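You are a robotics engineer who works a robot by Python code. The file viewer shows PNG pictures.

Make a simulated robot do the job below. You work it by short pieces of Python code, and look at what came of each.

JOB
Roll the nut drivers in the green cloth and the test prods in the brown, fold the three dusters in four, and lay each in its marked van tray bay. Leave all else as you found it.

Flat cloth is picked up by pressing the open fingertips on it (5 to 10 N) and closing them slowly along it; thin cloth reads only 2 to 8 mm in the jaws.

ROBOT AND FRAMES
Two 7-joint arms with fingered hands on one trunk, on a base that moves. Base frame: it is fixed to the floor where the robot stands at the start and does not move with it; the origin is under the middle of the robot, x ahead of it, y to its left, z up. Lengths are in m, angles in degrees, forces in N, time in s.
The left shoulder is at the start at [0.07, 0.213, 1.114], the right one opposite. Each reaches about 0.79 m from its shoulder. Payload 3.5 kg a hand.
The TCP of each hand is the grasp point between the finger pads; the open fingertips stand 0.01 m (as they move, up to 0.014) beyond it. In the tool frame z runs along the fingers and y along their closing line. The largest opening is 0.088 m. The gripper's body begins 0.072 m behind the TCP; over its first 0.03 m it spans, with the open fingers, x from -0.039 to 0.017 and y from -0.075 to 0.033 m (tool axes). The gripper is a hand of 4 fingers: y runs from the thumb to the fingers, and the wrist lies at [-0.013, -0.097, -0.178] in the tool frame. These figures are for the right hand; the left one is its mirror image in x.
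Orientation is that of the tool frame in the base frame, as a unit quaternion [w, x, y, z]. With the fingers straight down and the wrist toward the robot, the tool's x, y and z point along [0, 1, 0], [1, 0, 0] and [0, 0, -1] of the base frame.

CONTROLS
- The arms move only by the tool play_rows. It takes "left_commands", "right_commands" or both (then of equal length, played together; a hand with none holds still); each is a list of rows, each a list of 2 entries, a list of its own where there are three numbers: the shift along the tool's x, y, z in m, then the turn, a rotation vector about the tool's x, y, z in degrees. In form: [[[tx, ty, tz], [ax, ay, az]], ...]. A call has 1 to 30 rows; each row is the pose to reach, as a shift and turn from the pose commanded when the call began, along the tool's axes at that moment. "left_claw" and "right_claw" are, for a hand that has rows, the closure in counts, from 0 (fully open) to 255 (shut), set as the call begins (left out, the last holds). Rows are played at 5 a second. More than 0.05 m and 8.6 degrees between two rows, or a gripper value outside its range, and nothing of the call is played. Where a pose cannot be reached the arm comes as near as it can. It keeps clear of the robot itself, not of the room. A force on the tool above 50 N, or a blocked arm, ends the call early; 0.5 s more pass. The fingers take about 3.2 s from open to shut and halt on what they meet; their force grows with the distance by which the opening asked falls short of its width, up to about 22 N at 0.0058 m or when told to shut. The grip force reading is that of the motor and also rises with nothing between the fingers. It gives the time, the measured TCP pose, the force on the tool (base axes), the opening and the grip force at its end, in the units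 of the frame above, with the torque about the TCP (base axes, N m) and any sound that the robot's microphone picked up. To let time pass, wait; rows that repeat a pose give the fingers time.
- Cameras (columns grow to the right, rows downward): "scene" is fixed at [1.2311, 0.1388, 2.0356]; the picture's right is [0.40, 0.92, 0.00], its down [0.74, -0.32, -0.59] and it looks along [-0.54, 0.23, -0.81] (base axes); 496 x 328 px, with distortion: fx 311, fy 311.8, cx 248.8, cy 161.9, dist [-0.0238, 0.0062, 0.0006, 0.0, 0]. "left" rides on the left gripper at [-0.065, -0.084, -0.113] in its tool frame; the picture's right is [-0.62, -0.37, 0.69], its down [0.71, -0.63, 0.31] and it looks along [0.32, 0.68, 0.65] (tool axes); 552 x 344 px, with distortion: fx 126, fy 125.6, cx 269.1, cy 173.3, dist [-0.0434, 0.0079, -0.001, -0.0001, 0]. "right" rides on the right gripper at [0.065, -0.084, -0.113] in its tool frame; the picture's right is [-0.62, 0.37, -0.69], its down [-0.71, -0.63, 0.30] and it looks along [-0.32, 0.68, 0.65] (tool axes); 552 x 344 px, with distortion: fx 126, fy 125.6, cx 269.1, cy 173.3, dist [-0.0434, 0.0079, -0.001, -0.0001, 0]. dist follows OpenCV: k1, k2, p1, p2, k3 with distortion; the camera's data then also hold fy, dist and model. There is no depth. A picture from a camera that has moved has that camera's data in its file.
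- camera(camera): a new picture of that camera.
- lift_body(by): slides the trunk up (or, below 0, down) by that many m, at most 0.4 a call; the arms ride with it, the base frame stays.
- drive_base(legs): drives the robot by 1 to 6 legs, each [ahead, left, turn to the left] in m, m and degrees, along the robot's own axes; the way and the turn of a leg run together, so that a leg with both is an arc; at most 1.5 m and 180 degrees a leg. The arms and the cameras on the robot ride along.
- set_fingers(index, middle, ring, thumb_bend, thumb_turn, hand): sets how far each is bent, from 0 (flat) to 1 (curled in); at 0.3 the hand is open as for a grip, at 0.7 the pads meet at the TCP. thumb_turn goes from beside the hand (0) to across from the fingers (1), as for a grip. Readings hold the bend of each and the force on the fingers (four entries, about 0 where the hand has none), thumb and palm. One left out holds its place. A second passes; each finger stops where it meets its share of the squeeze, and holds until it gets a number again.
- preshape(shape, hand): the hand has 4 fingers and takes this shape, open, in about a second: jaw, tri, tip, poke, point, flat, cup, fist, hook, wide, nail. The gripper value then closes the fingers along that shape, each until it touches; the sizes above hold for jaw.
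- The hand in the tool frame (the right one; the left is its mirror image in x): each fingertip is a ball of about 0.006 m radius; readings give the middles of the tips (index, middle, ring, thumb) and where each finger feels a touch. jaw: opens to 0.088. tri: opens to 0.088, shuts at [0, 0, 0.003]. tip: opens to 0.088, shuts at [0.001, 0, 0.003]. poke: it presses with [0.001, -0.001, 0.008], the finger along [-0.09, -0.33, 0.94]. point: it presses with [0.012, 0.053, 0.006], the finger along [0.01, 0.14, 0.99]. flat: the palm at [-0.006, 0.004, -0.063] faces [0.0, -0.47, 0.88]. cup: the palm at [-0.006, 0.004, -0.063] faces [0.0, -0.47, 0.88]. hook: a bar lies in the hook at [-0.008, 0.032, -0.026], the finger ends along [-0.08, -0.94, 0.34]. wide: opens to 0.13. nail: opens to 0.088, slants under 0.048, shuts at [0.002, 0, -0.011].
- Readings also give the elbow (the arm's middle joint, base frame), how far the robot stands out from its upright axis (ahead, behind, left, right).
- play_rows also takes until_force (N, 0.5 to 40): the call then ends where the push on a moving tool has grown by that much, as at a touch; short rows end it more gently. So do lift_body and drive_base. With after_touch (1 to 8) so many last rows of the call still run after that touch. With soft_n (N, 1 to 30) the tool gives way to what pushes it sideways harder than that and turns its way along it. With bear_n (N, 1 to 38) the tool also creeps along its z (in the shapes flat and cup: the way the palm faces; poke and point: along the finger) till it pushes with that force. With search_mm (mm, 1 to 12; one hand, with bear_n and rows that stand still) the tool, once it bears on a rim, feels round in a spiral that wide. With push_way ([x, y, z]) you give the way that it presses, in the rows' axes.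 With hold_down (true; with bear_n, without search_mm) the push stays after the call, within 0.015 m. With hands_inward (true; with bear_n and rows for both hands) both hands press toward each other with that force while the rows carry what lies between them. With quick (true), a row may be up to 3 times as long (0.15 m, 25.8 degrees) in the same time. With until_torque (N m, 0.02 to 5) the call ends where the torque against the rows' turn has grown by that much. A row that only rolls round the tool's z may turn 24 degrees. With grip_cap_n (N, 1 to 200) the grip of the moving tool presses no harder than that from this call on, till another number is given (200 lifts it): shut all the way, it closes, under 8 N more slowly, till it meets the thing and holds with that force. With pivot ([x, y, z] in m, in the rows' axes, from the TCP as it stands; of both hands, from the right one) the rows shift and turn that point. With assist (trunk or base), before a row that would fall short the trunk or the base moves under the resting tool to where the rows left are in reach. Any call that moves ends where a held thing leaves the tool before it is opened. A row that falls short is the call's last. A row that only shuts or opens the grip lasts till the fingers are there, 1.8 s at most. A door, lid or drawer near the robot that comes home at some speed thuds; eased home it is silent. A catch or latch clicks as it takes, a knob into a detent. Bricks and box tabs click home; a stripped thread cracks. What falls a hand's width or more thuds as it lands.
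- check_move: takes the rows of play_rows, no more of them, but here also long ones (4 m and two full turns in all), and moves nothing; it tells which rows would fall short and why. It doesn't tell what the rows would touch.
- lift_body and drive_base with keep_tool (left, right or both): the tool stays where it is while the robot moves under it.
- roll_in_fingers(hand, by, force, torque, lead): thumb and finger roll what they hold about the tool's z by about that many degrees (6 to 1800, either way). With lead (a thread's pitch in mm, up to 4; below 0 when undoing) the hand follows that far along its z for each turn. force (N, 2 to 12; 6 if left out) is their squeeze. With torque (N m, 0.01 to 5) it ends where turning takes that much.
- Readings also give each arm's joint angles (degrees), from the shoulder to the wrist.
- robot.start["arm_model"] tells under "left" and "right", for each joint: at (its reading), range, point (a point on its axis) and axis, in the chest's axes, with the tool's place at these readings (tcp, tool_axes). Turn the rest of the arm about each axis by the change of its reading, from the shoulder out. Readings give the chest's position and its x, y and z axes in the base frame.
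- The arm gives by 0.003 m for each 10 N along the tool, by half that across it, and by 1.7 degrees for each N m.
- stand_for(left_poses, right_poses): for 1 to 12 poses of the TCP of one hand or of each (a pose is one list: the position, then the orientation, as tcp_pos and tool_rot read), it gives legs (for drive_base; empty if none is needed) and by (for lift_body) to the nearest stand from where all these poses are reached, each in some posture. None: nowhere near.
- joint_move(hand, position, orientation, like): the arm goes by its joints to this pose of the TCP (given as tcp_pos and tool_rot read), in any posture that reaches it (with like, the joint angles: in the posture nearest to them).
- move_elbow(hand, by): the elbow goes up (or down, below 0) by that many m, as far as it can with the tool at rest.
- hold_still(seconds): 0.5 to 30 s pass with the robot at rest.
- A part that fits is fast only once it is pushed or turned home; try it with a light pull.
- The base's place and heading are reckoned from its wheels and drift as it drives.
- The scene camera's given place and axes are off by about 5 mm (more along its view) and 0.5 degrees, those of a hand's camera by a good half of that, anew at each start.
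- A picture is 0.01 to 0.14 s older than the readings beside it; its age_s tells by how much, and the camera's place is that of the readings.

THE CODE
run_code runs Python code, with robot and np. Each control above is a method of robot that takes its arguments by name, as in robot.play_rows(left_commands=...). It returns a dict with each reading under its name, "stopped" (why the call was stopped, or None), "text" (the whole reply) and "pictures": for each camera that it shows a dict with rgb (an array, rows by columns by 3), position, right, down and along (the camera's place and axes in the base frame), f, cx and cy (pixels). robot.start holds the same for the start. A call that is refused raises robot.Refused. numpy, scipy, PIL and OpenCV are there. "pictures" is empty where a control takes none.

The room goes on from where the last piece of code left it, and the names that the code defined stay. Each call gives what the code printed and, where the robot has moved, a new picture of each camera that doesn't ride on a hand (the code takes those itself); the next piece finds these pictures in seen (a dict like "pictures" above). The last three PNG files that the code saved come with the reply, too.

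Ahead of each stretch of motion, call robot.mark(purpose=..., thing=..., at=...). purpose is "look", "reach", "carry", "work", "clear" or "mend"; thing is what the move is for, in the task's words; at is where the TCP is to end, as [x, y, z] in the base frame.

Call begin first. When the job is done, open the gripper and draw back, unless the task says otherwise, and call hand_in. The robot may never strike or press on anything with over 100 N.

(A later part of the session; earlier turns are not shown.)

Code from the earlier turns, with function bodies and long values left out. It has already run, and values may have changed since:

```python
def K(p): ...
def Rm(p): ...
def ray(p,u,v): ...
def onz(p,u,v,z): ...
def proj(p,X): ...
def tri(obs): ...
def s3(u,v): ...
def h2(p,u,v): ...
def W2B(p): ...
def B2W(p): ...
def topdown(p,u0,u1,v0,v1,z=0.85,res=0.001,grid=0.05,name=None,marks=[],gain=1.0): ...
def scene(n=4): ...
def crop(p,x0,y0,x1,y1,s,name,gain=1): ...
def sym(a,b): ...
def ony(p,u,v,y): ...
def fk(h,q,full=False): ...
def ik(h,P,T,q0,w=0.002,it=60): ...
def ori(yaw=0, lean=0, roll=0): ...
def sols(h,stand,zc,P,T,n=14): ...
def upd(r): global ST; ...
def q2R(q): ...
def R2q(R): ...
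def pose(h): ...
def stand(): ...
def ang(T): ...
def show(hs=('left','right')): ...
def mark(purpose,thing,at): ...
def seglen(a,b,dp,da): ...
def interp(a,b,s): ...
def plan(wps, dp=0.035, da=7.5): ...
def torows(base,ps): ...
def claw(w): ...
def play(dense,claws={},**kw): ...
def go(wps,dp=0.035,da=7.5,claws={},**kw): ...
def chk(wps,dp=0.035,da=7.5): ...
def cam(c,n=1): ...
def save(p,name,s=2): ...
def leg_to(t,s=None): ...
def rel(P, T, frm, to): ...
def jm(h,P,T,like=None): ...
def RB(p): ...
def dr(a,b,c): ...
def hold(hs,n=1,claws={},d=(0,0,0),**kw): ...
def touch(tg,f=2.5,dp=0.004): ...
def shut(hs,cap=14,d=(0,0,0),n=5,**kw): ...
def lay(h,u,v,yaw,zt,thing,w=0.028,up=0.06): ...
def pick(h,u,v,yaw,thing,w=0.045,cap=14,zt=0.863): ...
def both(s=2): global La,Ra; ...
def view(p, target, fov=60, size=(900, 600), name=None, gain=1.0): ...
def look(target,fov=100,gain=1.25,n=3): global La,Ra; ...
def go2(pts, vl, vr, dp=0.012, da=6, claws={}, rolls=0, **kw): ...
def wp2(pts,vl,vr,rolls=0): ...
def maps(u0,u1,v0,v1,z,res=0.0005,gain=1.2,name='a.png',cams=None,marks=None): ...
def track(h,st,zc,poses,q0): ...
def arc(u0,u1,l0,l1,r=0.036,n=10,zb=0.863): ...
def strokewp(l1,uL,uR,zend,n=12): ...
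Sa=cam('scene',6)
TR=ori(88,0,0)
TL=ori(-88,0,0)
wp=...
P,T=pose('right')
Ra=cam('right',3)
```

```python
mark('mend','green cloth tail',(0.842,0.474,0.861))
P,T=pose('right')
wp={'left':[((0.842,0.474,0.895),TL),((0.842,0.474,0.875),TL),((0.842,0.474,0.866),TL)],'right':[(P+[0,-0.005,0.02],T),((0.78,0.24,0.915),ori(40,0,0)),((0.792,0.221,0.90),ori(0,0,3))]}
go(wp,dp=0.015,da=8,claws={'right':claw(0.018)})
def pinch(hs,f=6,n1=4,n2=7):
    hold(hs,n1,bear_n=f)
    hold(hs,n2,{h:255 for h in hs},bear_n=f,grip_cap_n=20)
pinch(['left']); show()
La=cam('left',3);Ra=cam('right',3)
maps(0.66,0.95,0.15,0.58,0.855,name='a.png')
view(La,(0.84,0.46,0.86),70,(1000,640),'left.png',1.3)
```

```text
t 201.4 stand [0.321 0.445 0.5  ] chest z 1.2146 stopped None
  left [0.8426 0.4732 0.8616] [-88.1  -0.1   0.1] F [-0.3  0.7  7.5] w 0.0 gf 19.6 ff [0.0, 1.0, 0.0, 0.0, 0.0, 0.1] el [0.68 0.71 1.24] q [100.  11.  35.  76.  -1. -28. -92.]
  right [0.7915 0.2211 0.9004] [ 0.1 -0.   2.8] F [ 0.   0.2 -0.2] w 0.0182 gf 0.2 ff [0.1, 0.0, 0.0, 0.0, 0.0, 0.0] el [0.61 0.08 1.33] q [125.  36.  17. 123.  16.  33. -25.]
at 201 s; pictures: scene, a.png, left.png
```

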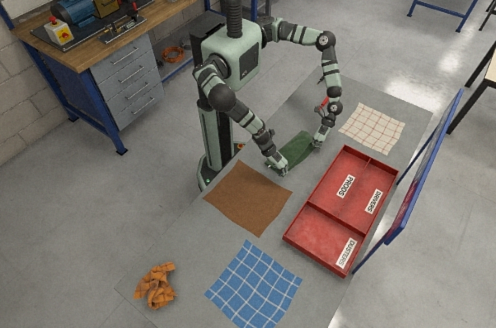

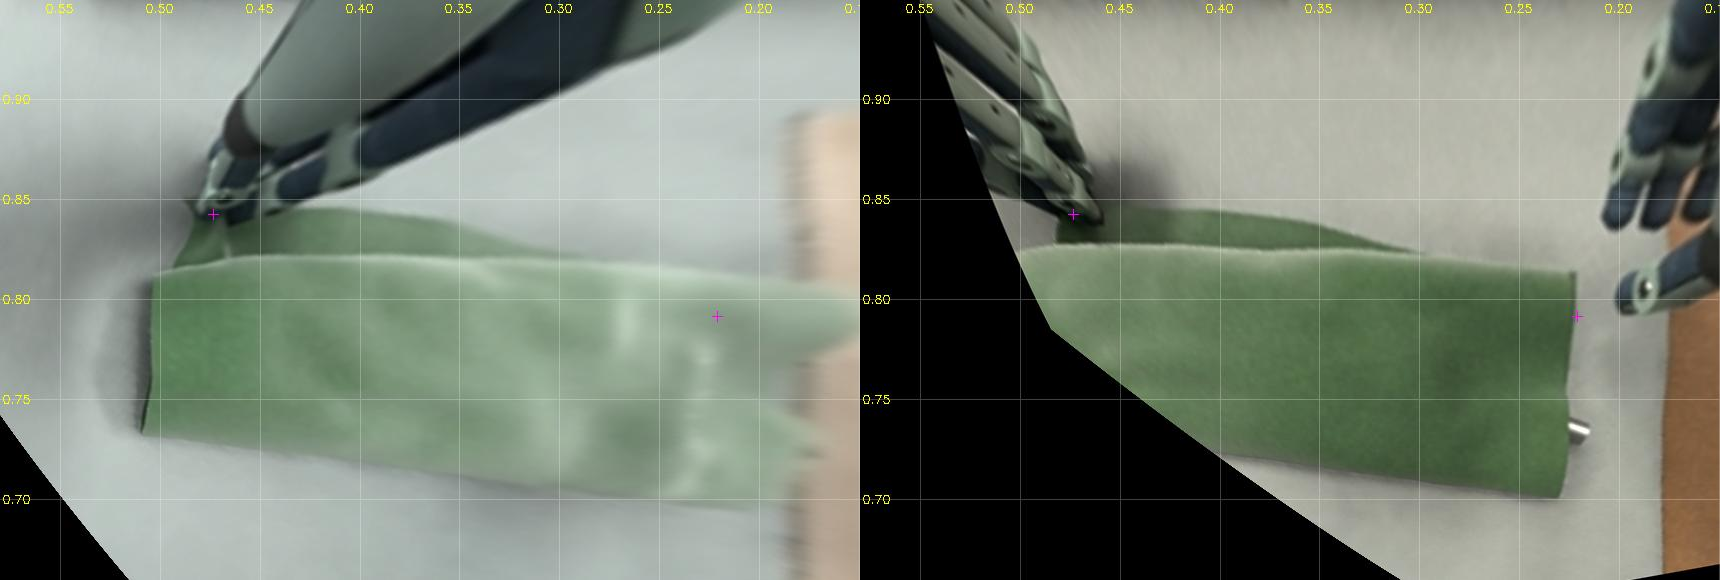

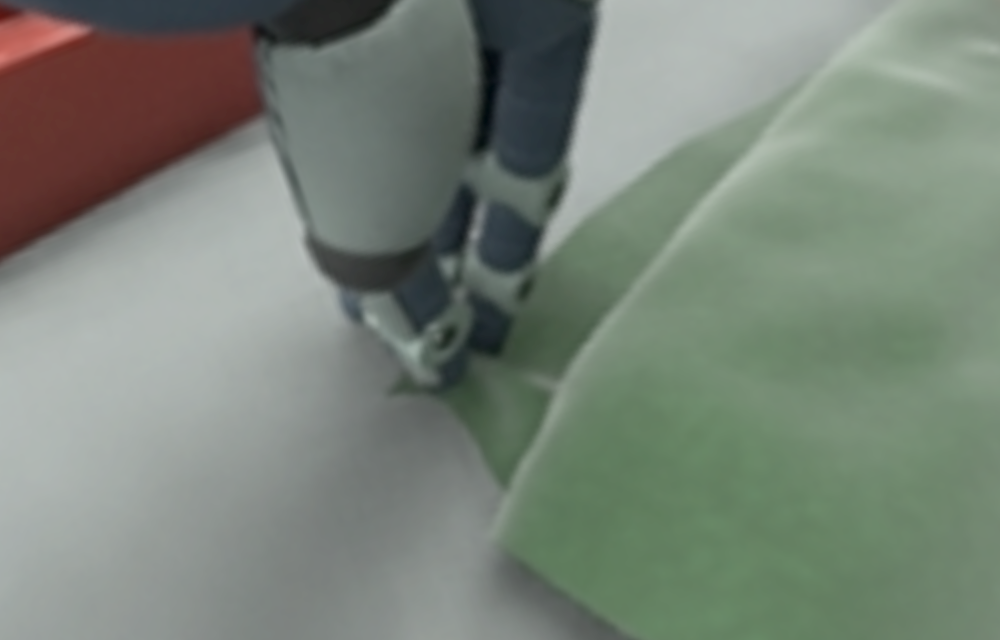

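```python
Sa=cam('scene',10); crop(Sa,255,145,305,190,20,'c.png',1.5)
print(proj(Sa,[W2B((0.805-0.008,0.22-0.018,0.853))]))
```

```text
[[281.68594259 176.50056215]]
at 201 s; pictures: c.png
```

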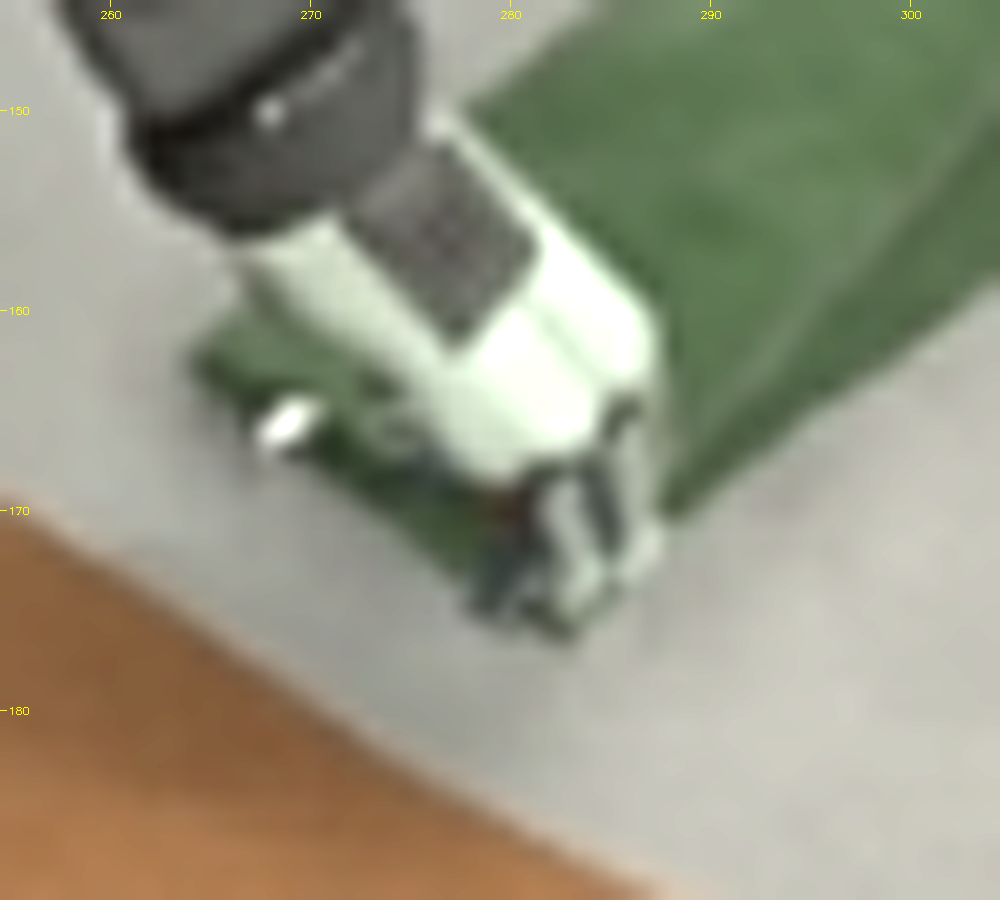

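```python
T=ori(0,0,0)
go({'right':[((0.792,0.224,0.885),T),((0.792,0.228,0.866),T)]},dp=[0.015,0.007])
pinch(['right']); show()
def rebase(hs): pass
PL,TL=pose('left');PR,TR=pose('right')
go({'left':[(PL+[0.003,0,0.02],TL),(PL+[0.0,0,0.045],TL)],'right':[(PR+[0.015,0,0.015],TR),(PR+[0.03,0,0.045],TR)]},dp=0.01); show()
La=cam('left',3);Ra=cam('right',3)
maps(0.62,0.92,0.15,0.58,0.87,name='a.png')
Sa=cam('scene',4); crop(Sa,250,120,335,195,12,'c.png',1.5)
```

```text
t 206.6 stand [0.321 0.445 0.5  ] chest z 1.2147 stopped None
  left [0.8424 0.4733 0.8616] [-88.1  -0.3   0.2] F [ 0.5 -0.4  6. ] w 0.0 gf 19.5 ff [0.0, 0.7, 0.0, 0.0, 0.1, 0.2] el [0.68 0.71 1.24] q [100.  11.  35.  76.  -1. -28. -92.]
  right [0.7928 0.2293 0.8606] [ 0.1 -0.1  0.5] F [1.  0.2 7.5] w 0.0 gf 20.1 ff [0.0, 16.9, 0.0, 0.0, 0.0, 0.0] el [0.64 0.1  1.3 ] q [116.  31.  18. 119.  16.  38. -23.]
t 208.5 stand [0.321 0.445 0.5  ] chest z 1.2144 stopped None
  left [0.8417 0.4735 0.9028] [-88.1  -0.1  -0.1] F [-0.3 -0.5 -0.5] w 0.0 gf 20.1 ff [0.0, 0.0, 0.0, 0.0, 0.1, 0.0] el [0.67 0.71 1.27] q [106.  13.  36.  80.   1. -29. -90.]
  right [0.822  0.2291 0.9024] [-0.2  0.   0.3] F [ 0.1 -0.5  0.2] w 0.0 gf 3.1 ff [0.1, 0.0, 0.0, 0.0, 0.0, 0.0] el [0.63 0.1  1.33] q [123.  29.  20. 117.  21.  29. -19.]
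at 210 s; pictures: scene, a.png, c.png
```

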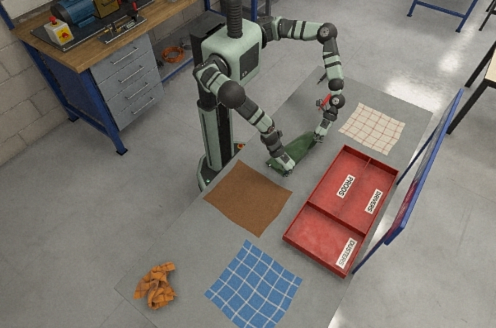

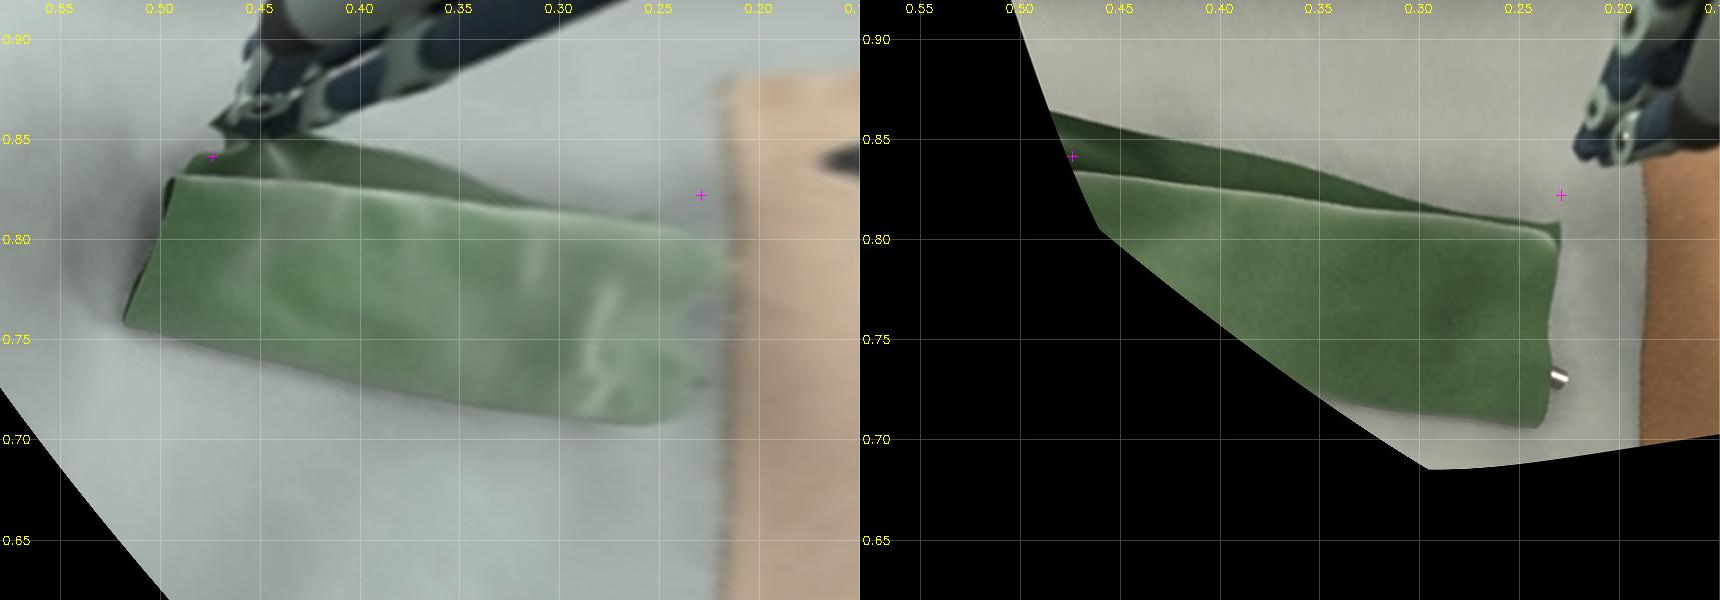

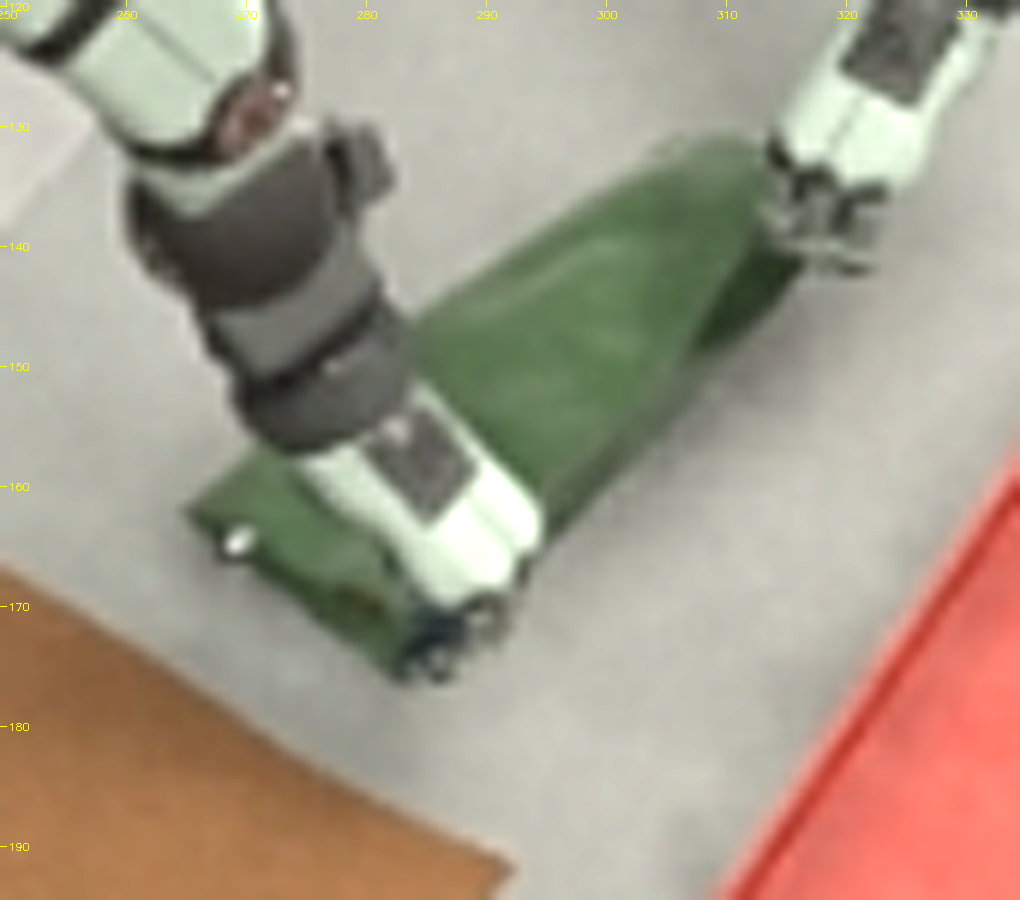

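```python
TL=ori(-80,-18,0);TR=ori(80,0,0)
wp={'left':[((0.85,0.474,0.89),ori(-84,-9,0)),((0.858,0.474,0.872),TL)],'right':[((0.835,0.28,0.915),ori(45,0,0)),((0.84,0.345,0.90),TR)]}
print(chk(wp))
go(wp,dp=0.015,da=8,claws={'right':claw(0.026)}); show()
La=cam('left',3);Ra=cam('right',3)
maps(0.66,0.95,0.15,0.58,0.855,name='a.png')
Sa=cam('scene',4); crop(Sa,250,120,335,195,12,'c.png',1.5)
```

```text
every row is in reach
left fingertips at the last pose, as now bent (base frame): [[0.489, 0.844, 0.871], [0.495, 0.858, 0.869], [0.504, 0.867, 0.872], [0.484, 0.854, 0.868]]
right fingertips at the last pose, as now bent (base frame): [[0.532, 0.729, 0.896], [0.549, 0.735, 0.896], [0.56, 0.741, 0.898], [0.541, 0.73, 0.9]]
t 213.7 stand [0.321 0.445 0.5  ] chest z 1.2142 stopped None
  left [0.858  0.4742 0.872 ] [-80. -18.   0.] F [-0.3 -0.4  0.1] w 0.0 gf 20.4 ff [0.0, 0.1, 0.0, 0.0, 0.0, 0.0] el [0.67 0.76 1.2 ] q [ 92.  22.  41.  76. -14. -25. -92.]
  right [0.8402 0.3444 0.8989] [80.  -0.2  0.1] F [ 0.1 -0.2  0. ] w 0.0274 gf 0.0 ff [0.0, 0.0, 0.0, 0.0, 0.0, 0.0] el [0.66 0.15 1.3 ] q [113.  20.  19.  89. -13. -24. -84.]
at 214 s; pictures: scene, a.png, c.png
```

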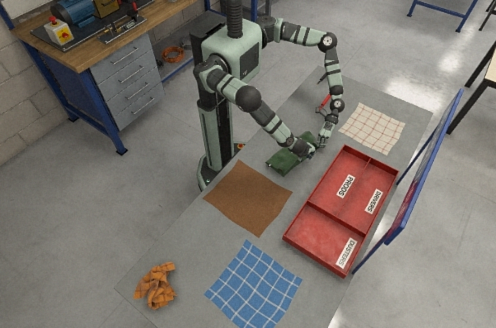

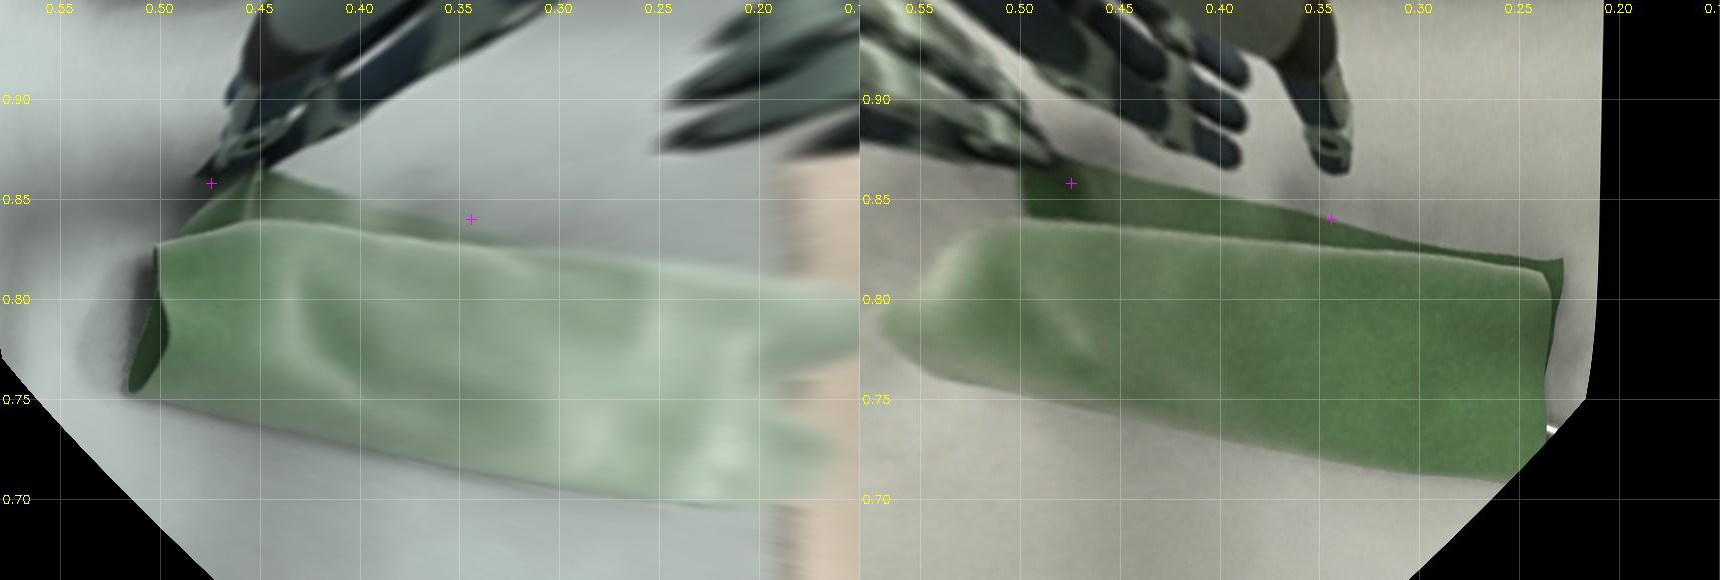

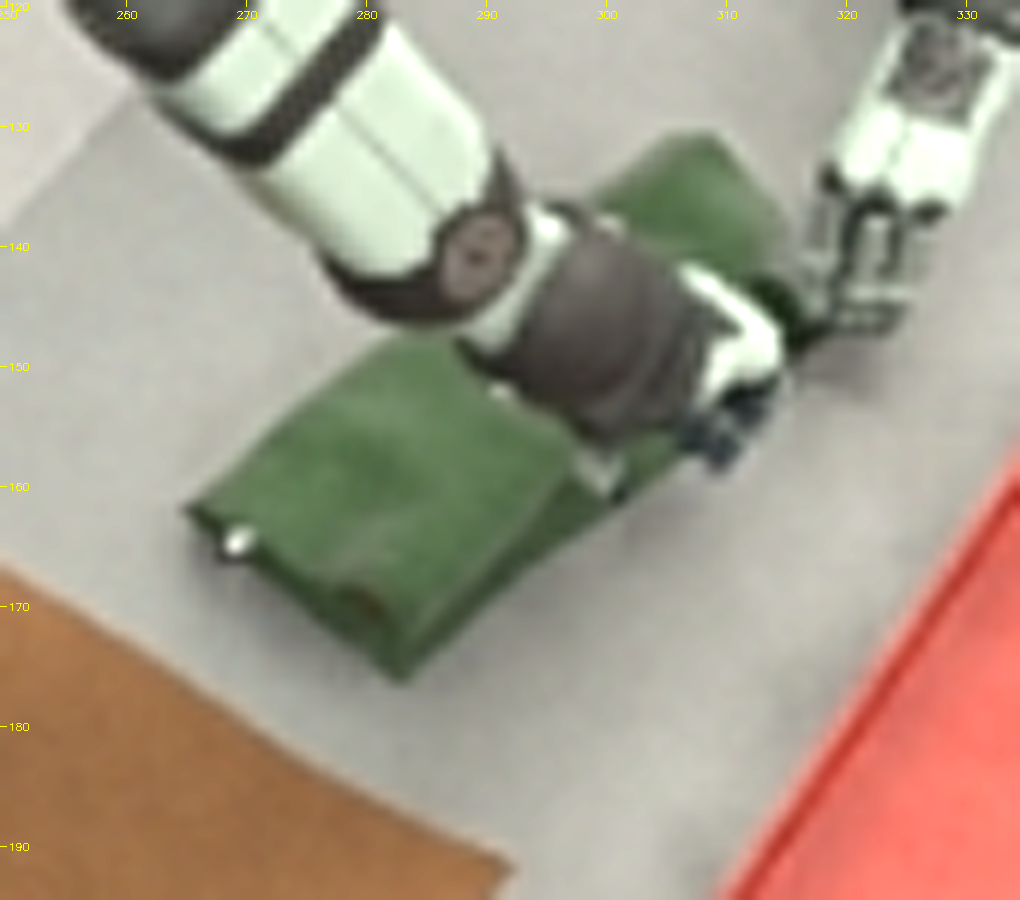

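```python
TR=ori(77,0,0)
go({'right':[((0.838,0.348,0.878),TR),((0.831,0.349,0.866),TR)]},dp=[0.012,0.007])
pinch(['right']); show()
PL,TL=pose('left');PR,TR=pose('right')
go({'left':[(PL+[0.0,0,0.015],TL),(PL+[-0.005,0,0.04],TL)],'right':[(PR+[0.003,0,0.02],TR),(PR+[0.008,0,0.05],TR)]},dp=0.01); show()
La=cam('left',3);Ra=cam('right',3)
maps(0.62,0.92,0.15,0.58,0.87,name='a.png')
Sa=cam('scene',4); crop(Sa,250,120,335,195,12,'c.png',1.5)
```

```text
t 219.5 stand [0.321 0.445 0.5  ] chest z 1.2144 stopped None
  left [0.8574 0.4744 0.8722] [-80. -18.   0.] F [-0.6 -2.  -0.2] w 0.0 gf 19.6 ff [0.0, 0.1, 0.0, 0.0, 0.0, 0.0] el [0.67 0.76 1.2 ] q [ 92.  22.  41.  76. -14. -25. -92.]
  right [0.8316 0.3508 0.8634] [77.3 -0.3 -0.2] F [-1.1  1.6  6.3] w 0.0 gf 19.7 ff [0.1, 0.0, 0.1, 0.0, 0.1, 0.0] el [0.67 0.16 1.28] q [108.  19.  20.  89. -14. -18. -84.]
t 222.1 stand [0.321 0.445 0.5  ] chest z 1.2142 stopped None
  left [0.8527 0.4745 0.9124] [-80. -18.   0.] F [-0.4 -1.2  0. ] w 0.0 gf 20.1 ff [0.0, 0.0, 0.0, 0.0, 0.0, 0.0] el [0.66 0.77 1.24] q [100.  24.  40.  83. -12. -24. -90.]
  right [0.8393 0.3488 0.9102] [77.3  0.1 -0.1] F [ 0.3  0.7 -0.9] w 0.0 gf 20.1 ff [0.1, 0.1, 0.0, 0.0, 0.0, 0.1] el [0.66 0.15 1.31] q [116.  19.  19.  92. -12. -22. -82.]
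at 225 s; pictures: scene, a.png, c.png
```

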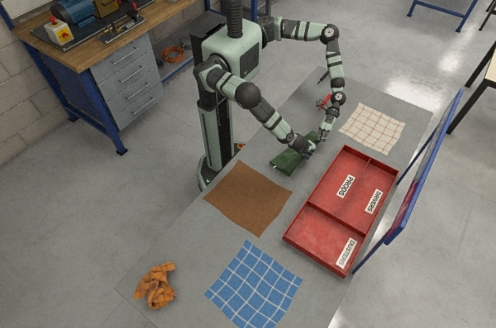

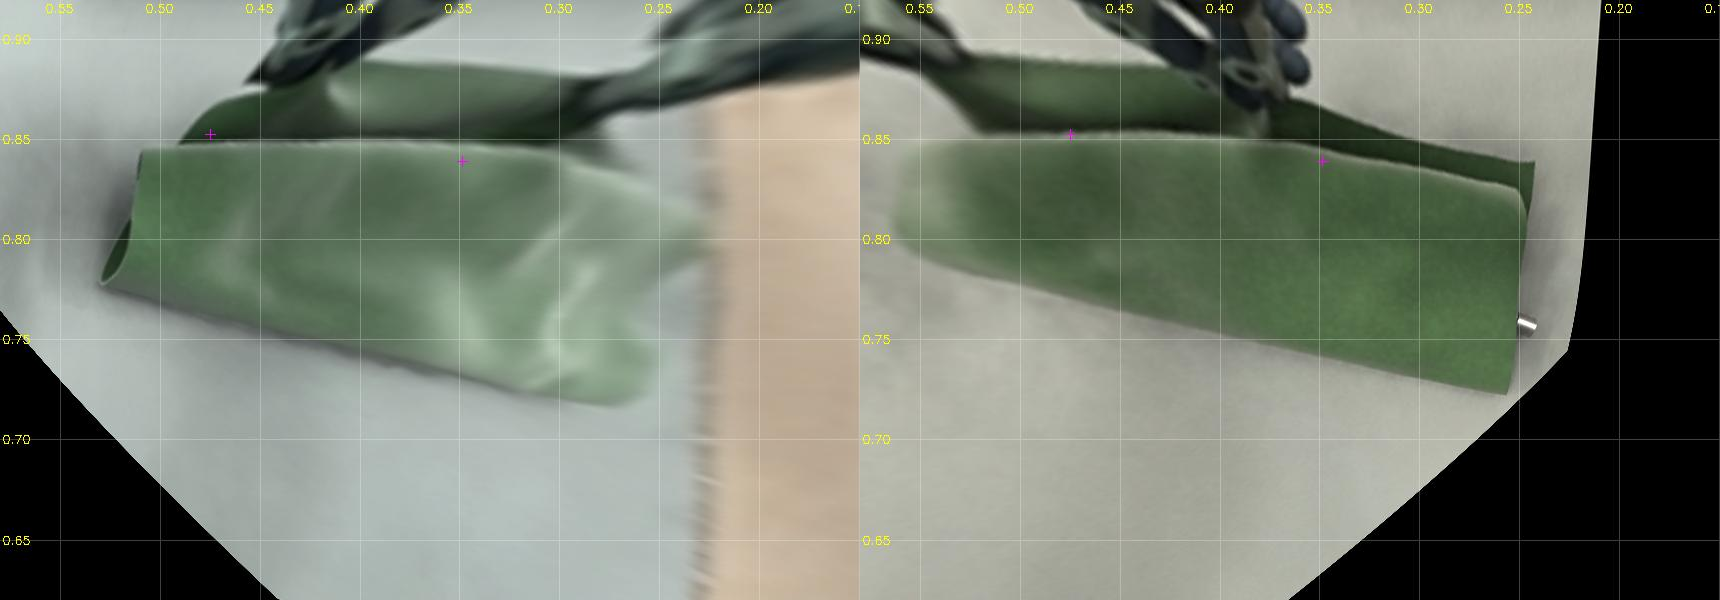

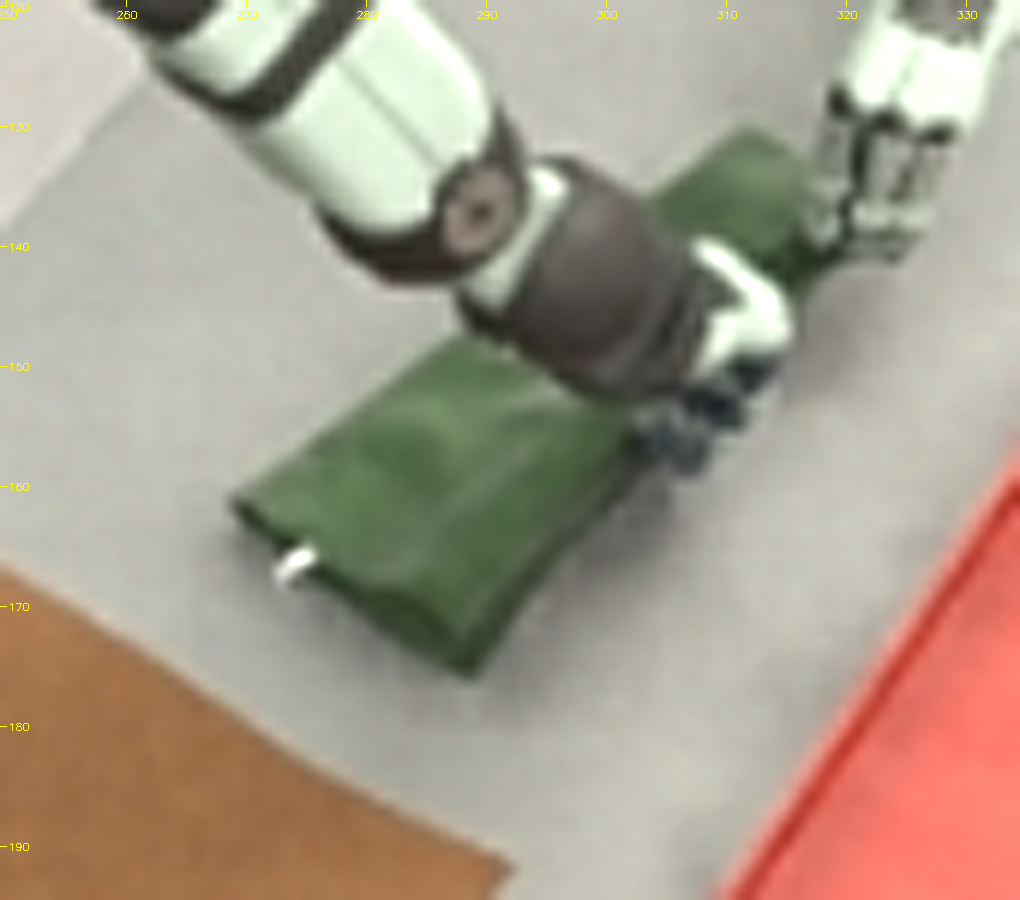

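```python
mark('mend','green cloth',(0.83,0.49,1.05))
TL=ori(-80,-10,0)
go({'left':[((0.838,0.485,0.975),TL)],'right':[((0.835,0.36,0.98),TR)]},dp=0.01); show()
La=cam('left',3);Ra=cam('right',3)
maps(0.6,0.9,0.15,0.58,0.865,name='a.png')
Sa=cam('scene',4); crop(Sa,250,110,345,195,11,'c.png',1.5)
```

```text
t 227.4 stand [0.321 0.445 0.5  ] chest z 1.2161 stopped None
  left [0.8374 0.4849 0.9756] [-79.8  -9.9   0.2] F [ 0.3 -0.5  0. ] w 0.0 gf 20.1 ff [0.0, 0.1, 0.0, 0.0, 0.0, 0.0] el [0.65 0.78 1.31] q [114.  25.  40.  94.  -1. -23. -86.]
  right [0.8346 0.3606 0.9801] [77.3  0.2 -0.2] F [-0.2  0.6 -1. ] w 0.0 gf 20.2 ff [0.0, 0.0, 0.0, 0.1, 0.0, 0.0] el [0.64 0.15 1.36] q [126.  19.  20.  97. -10. -25. -77.]
at 230 s; pictures: scene, a.png, c.png
```

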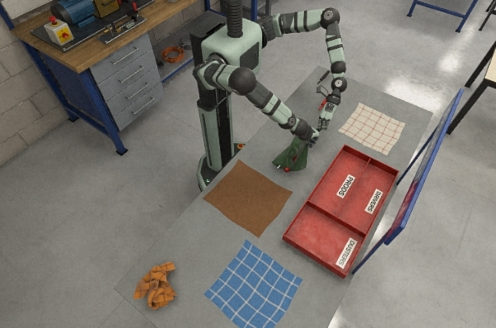

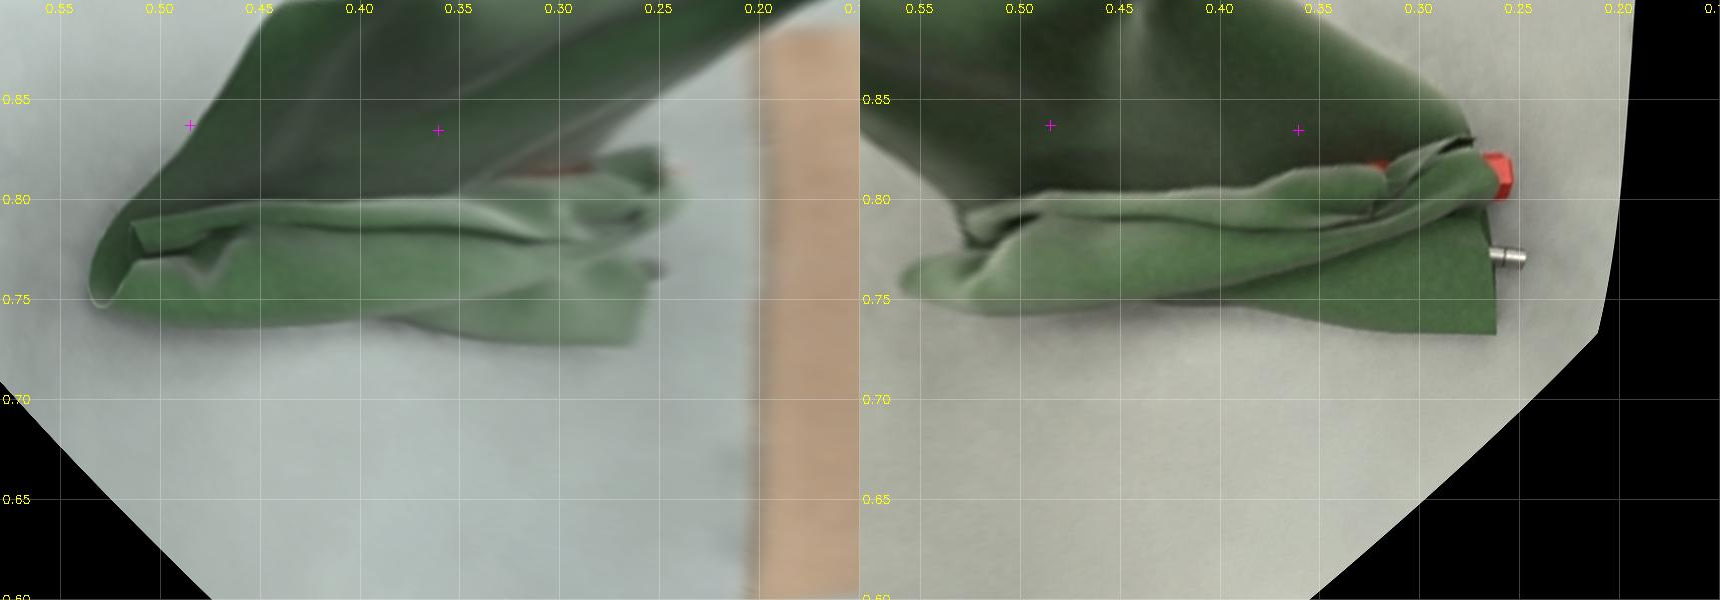

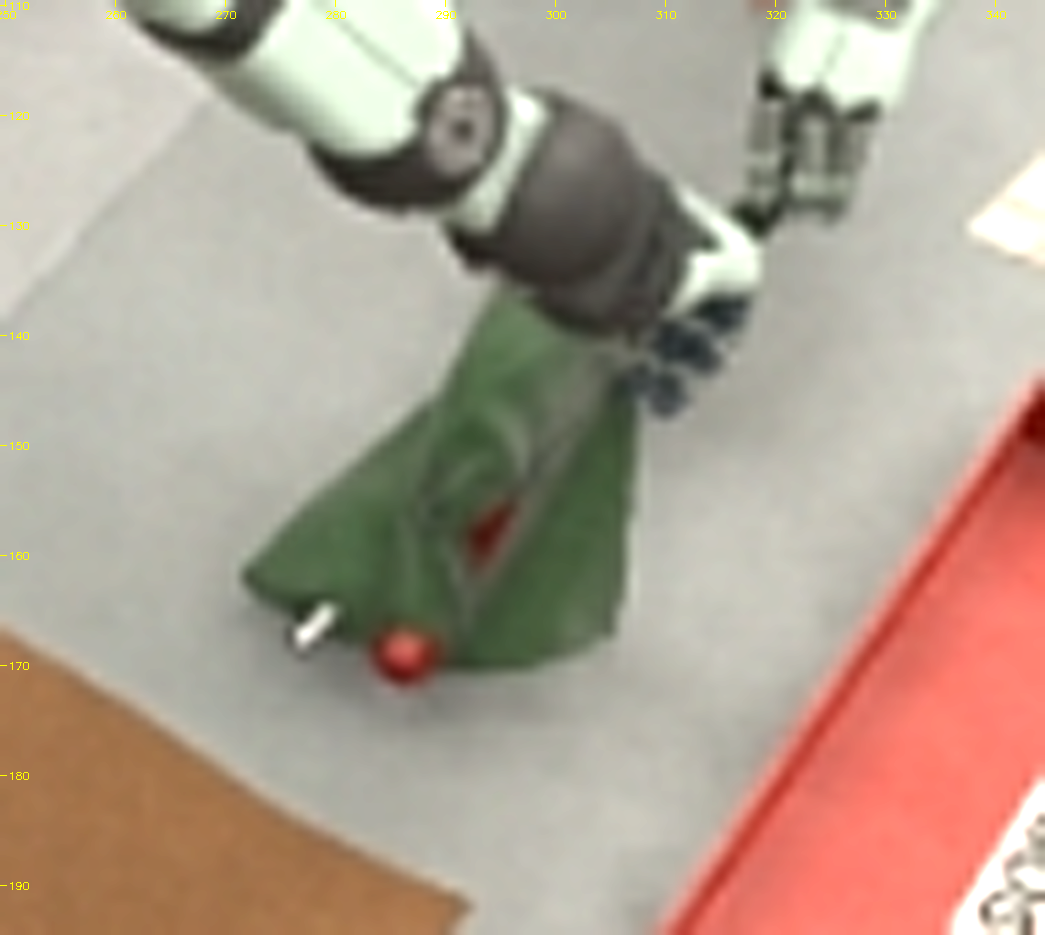

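```python
wp={'left':[((0.79,0.485,1.03),ori(-70,-10,0)),((0.745,0.485,1.08),ori(-60,-10,0))],'right':[((0.79,0.36,1.035),ori(68,-5,0)),((0.745,0.36,1.085),ori(60,-10,0))]}
print(chk(wp))
go(wp,dp=0.01); show()
La=cam('left',3);Ra=cam('right',3)
maps(0.55,0.9,0.15,0.58,0.865,name='a.png')
Sa=cam('scene',4); crop(Sa,240,95,345,195,9,'c.png',1.5)
```

```text
every row is in reach
left fingertips at the last pose, as now bent (base frame): [[0.389, 0.795, 1.077], [0.39, 0.812, 1.076], [0.396, 0.823, 1.079], [0.382, 0.804, 1.076]]
right fingertips at the last pose, as now bent (base frame): [[0.447, 0.707, 1.083], [0.459, 0.69, 1.083], [0.473, 0.693, 1.084], [0.45, 0.698, 1.083]]
t 234.2 stand [0.321 0.445 0.5  ] chest z 1.2158 stopped None
  left [0.7453 0.4853 1.0805] [-59.9 -10.3  -0.2] F [ 0.1 -1.4 -0.1] w 0.0 gf 20.2 ff [0.1, 0.0, 0.0, 0.0, 0.1, 0.0] el [0.57 0.82 1.39] q [139.  36.  44. 128.  14.   0. -59.]
  right [0.7443 0.3598 1.0843] [ 59.7 -10.4   0. ] F [ 0.4  0.8 -1.2] w 0.0 gf 19.5 ff [0.0, 0.0, 0.0, 0.0, 0.0, 0.1] el [0.53 0.08 1.43] q [154.  34.  18. 131.  -4.  -6. -63.]
at 237 s; pictures: scene, a.png, c.png
```

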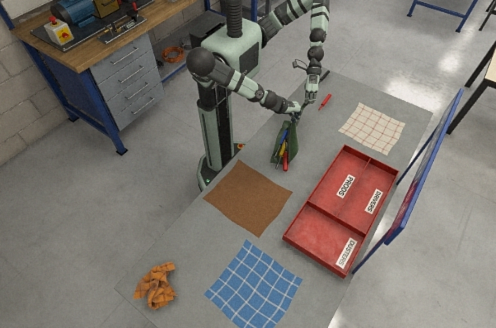

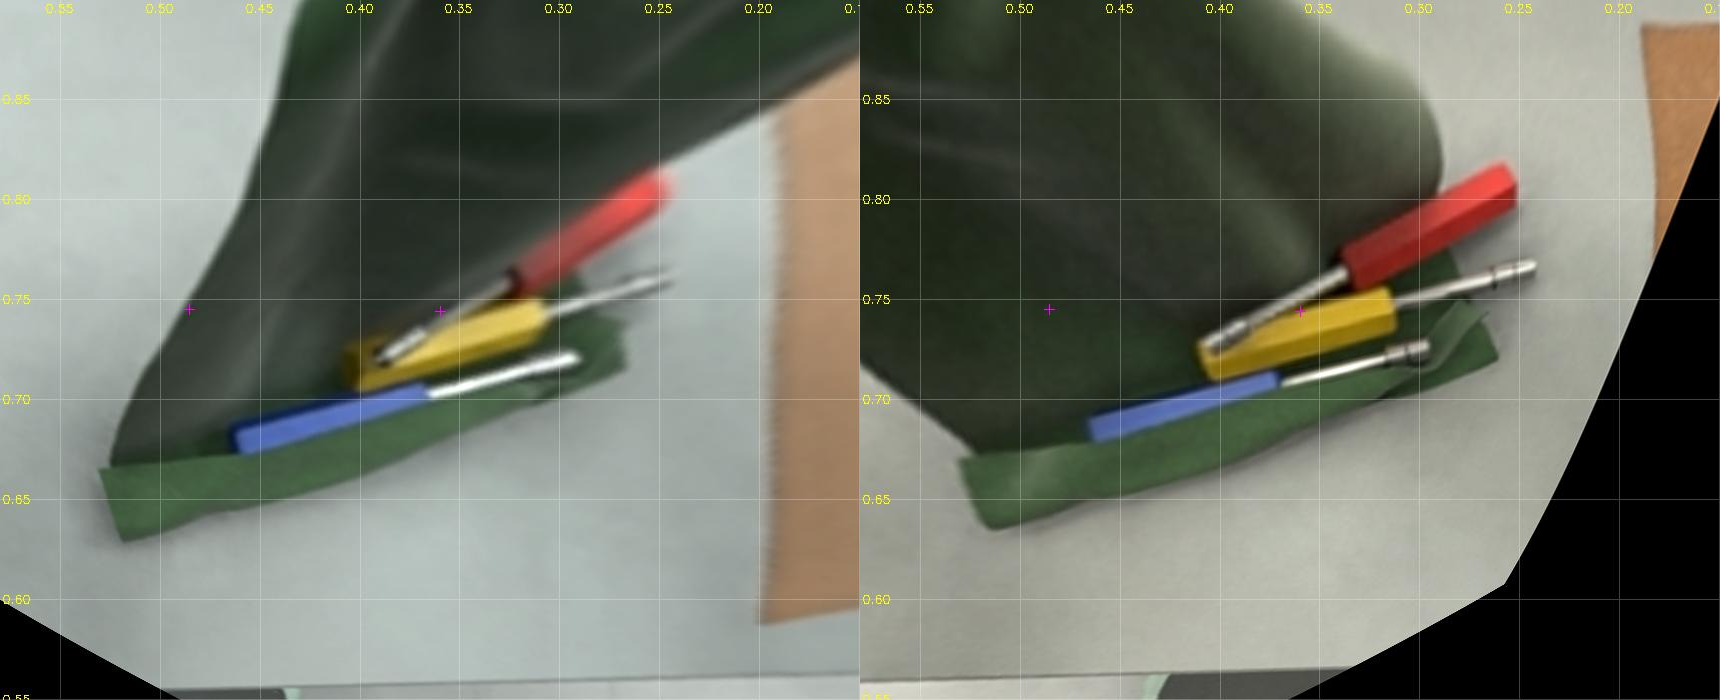

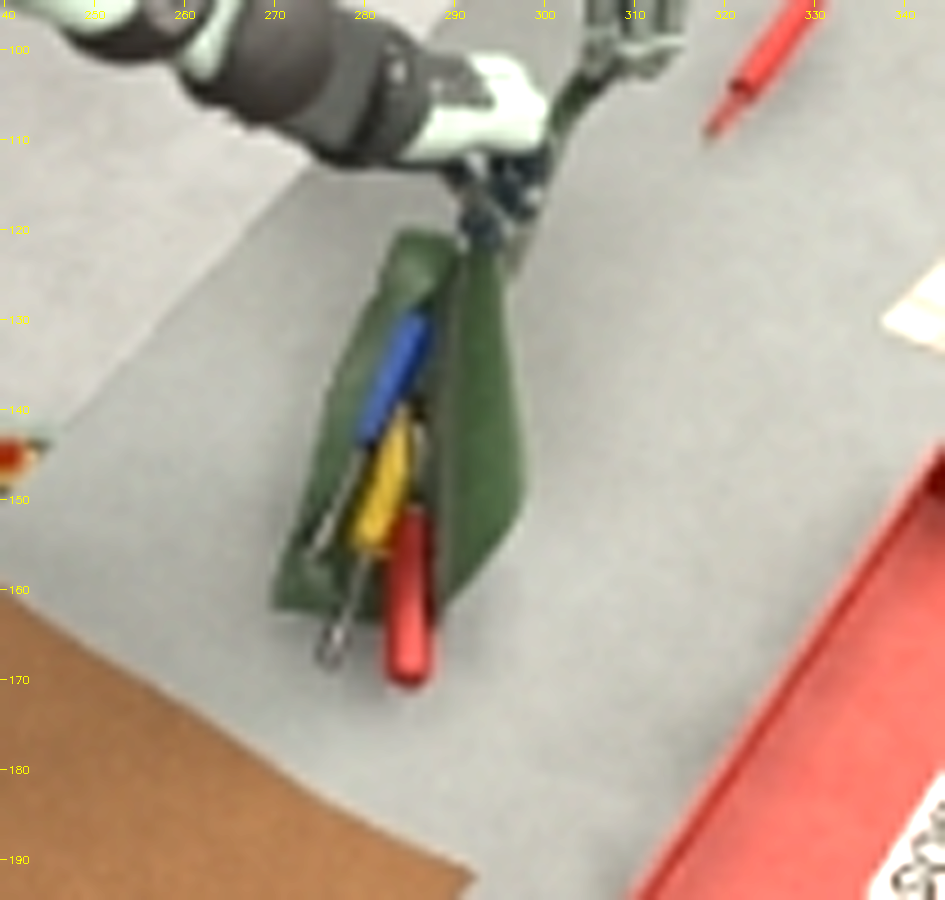

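```python
wp={'left':[((0.80,0.505,1.03),ori(-60,-8,0)),((0.86,0.528,0.95),ori(-60,-5,0)),((0.893,0.54,0.885),ori(-62,-5,0))],'right':[((0.81,0.381,1.04),ori(62,-8,0)),((0.875,0.404,0.96),ori(66,-5,0)),((0.905,0.416,0.895),ori(70,-3,-8))]}
print(chk(wp))
go(wp,dp=0.014); show()
La=cam('left',3);Ra=cam('right',3)
Sa=cam('scene',4); crop(Sa,240,95,365,205,8,'c.png',1.4)
topdown(Sa,0.55,1.05,0.15,0.7,z=0.853,res=0.0006,name='a.png');
```

```text
every row is in reach
left fingertips at the last pose, as now bent (base frame): [[0.486, 0.919, 0.881], [0.488, 0.936, 0.881], [0.494, 0.946, 0.884], [0.48, 0.928, 0.881]]
right fingertips at the last pose, as now bent (base frame): [[0.553, 0.837, 0.89], [0.568, 0.821, 0.895], [0.58, 0.828, 0.898], [0.558, 0.829, 0.893]]
t 242.5 stand [0.321 0.445 0.5  ] chest z 1.214 stopped None
  left [0.8938 0.5409 0.8844] [-62.4  -4.7   0.2] F [ 0.1 -1.6  0.2] w 0.0 gf 20.2 ff [0.1, 0.1, 0.0, 0.0, 0.0, 0.0] el [0.66 0.77 1.25] q [102.  23.  36.  80.  -1. -16. -80.]
  right [0.9052 0.4166 0.8945] [70.3 -2.8 -7.8] F [-0.8  1.2 -0.5] w 0.0 gf 19.7 ff [0.0, 0.0, 0.0, 0.0, 0.0, 0.1] el [0.68 0.21 1.28] q [108.   8.  23.  79. -12. -11. -73.]
at 245 s; pictures: scene, c.png, a.png
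```

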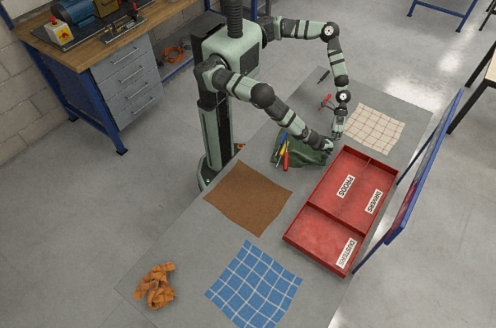

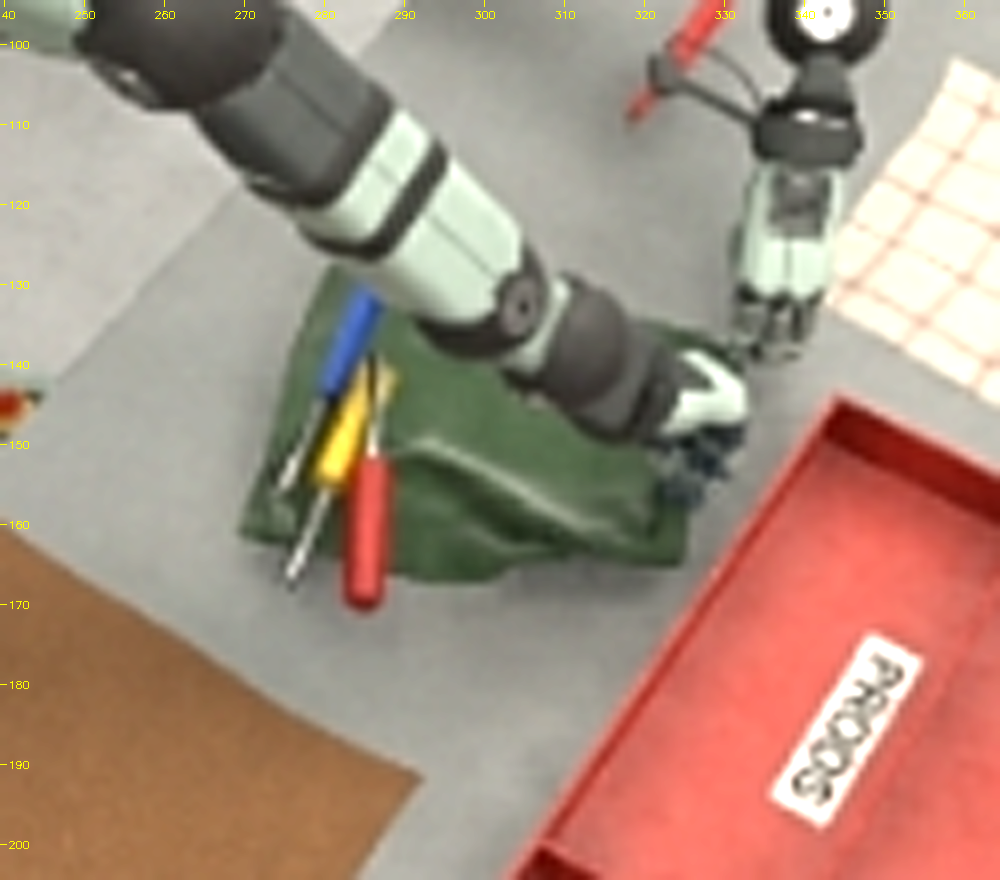

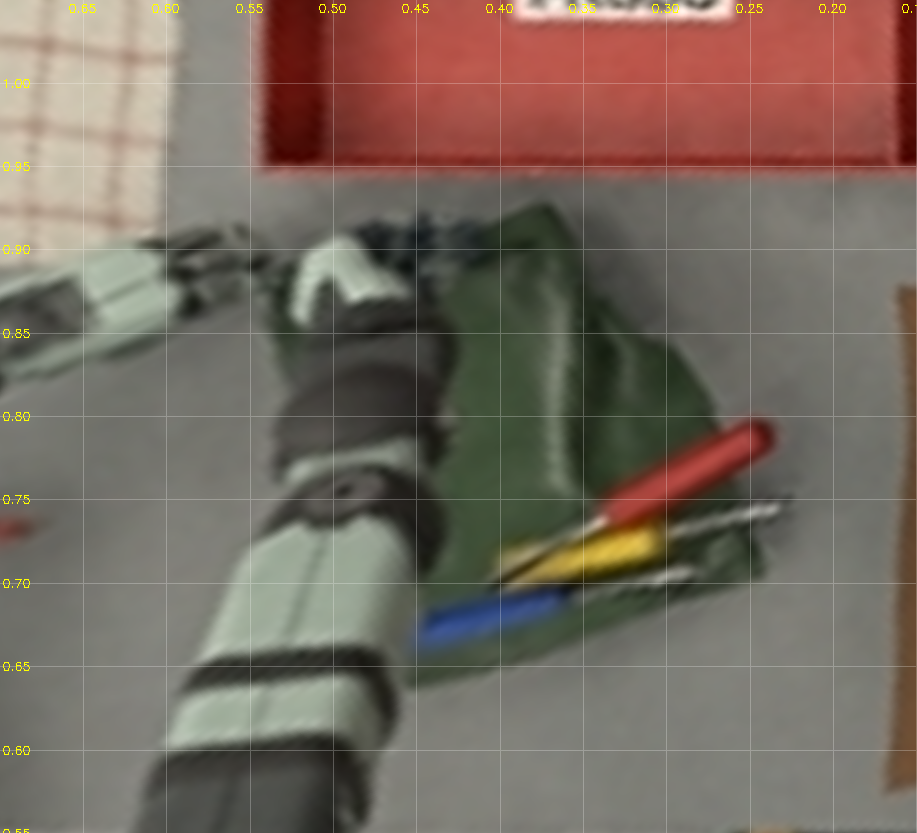

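```python
maps(0.6,1.0,0.2,0.62,0.86,name='a.png',res=0.00055)
view(Ra,(0.87,0.36,0.865),90,(1000,640),'right.png',1.5)
Sa=cam('scene',10); crop(Sa,275,135,340,180,15,'c.png',1.8)
```

```text
at 245 s; pictures: a.png, right.png, c.png
```

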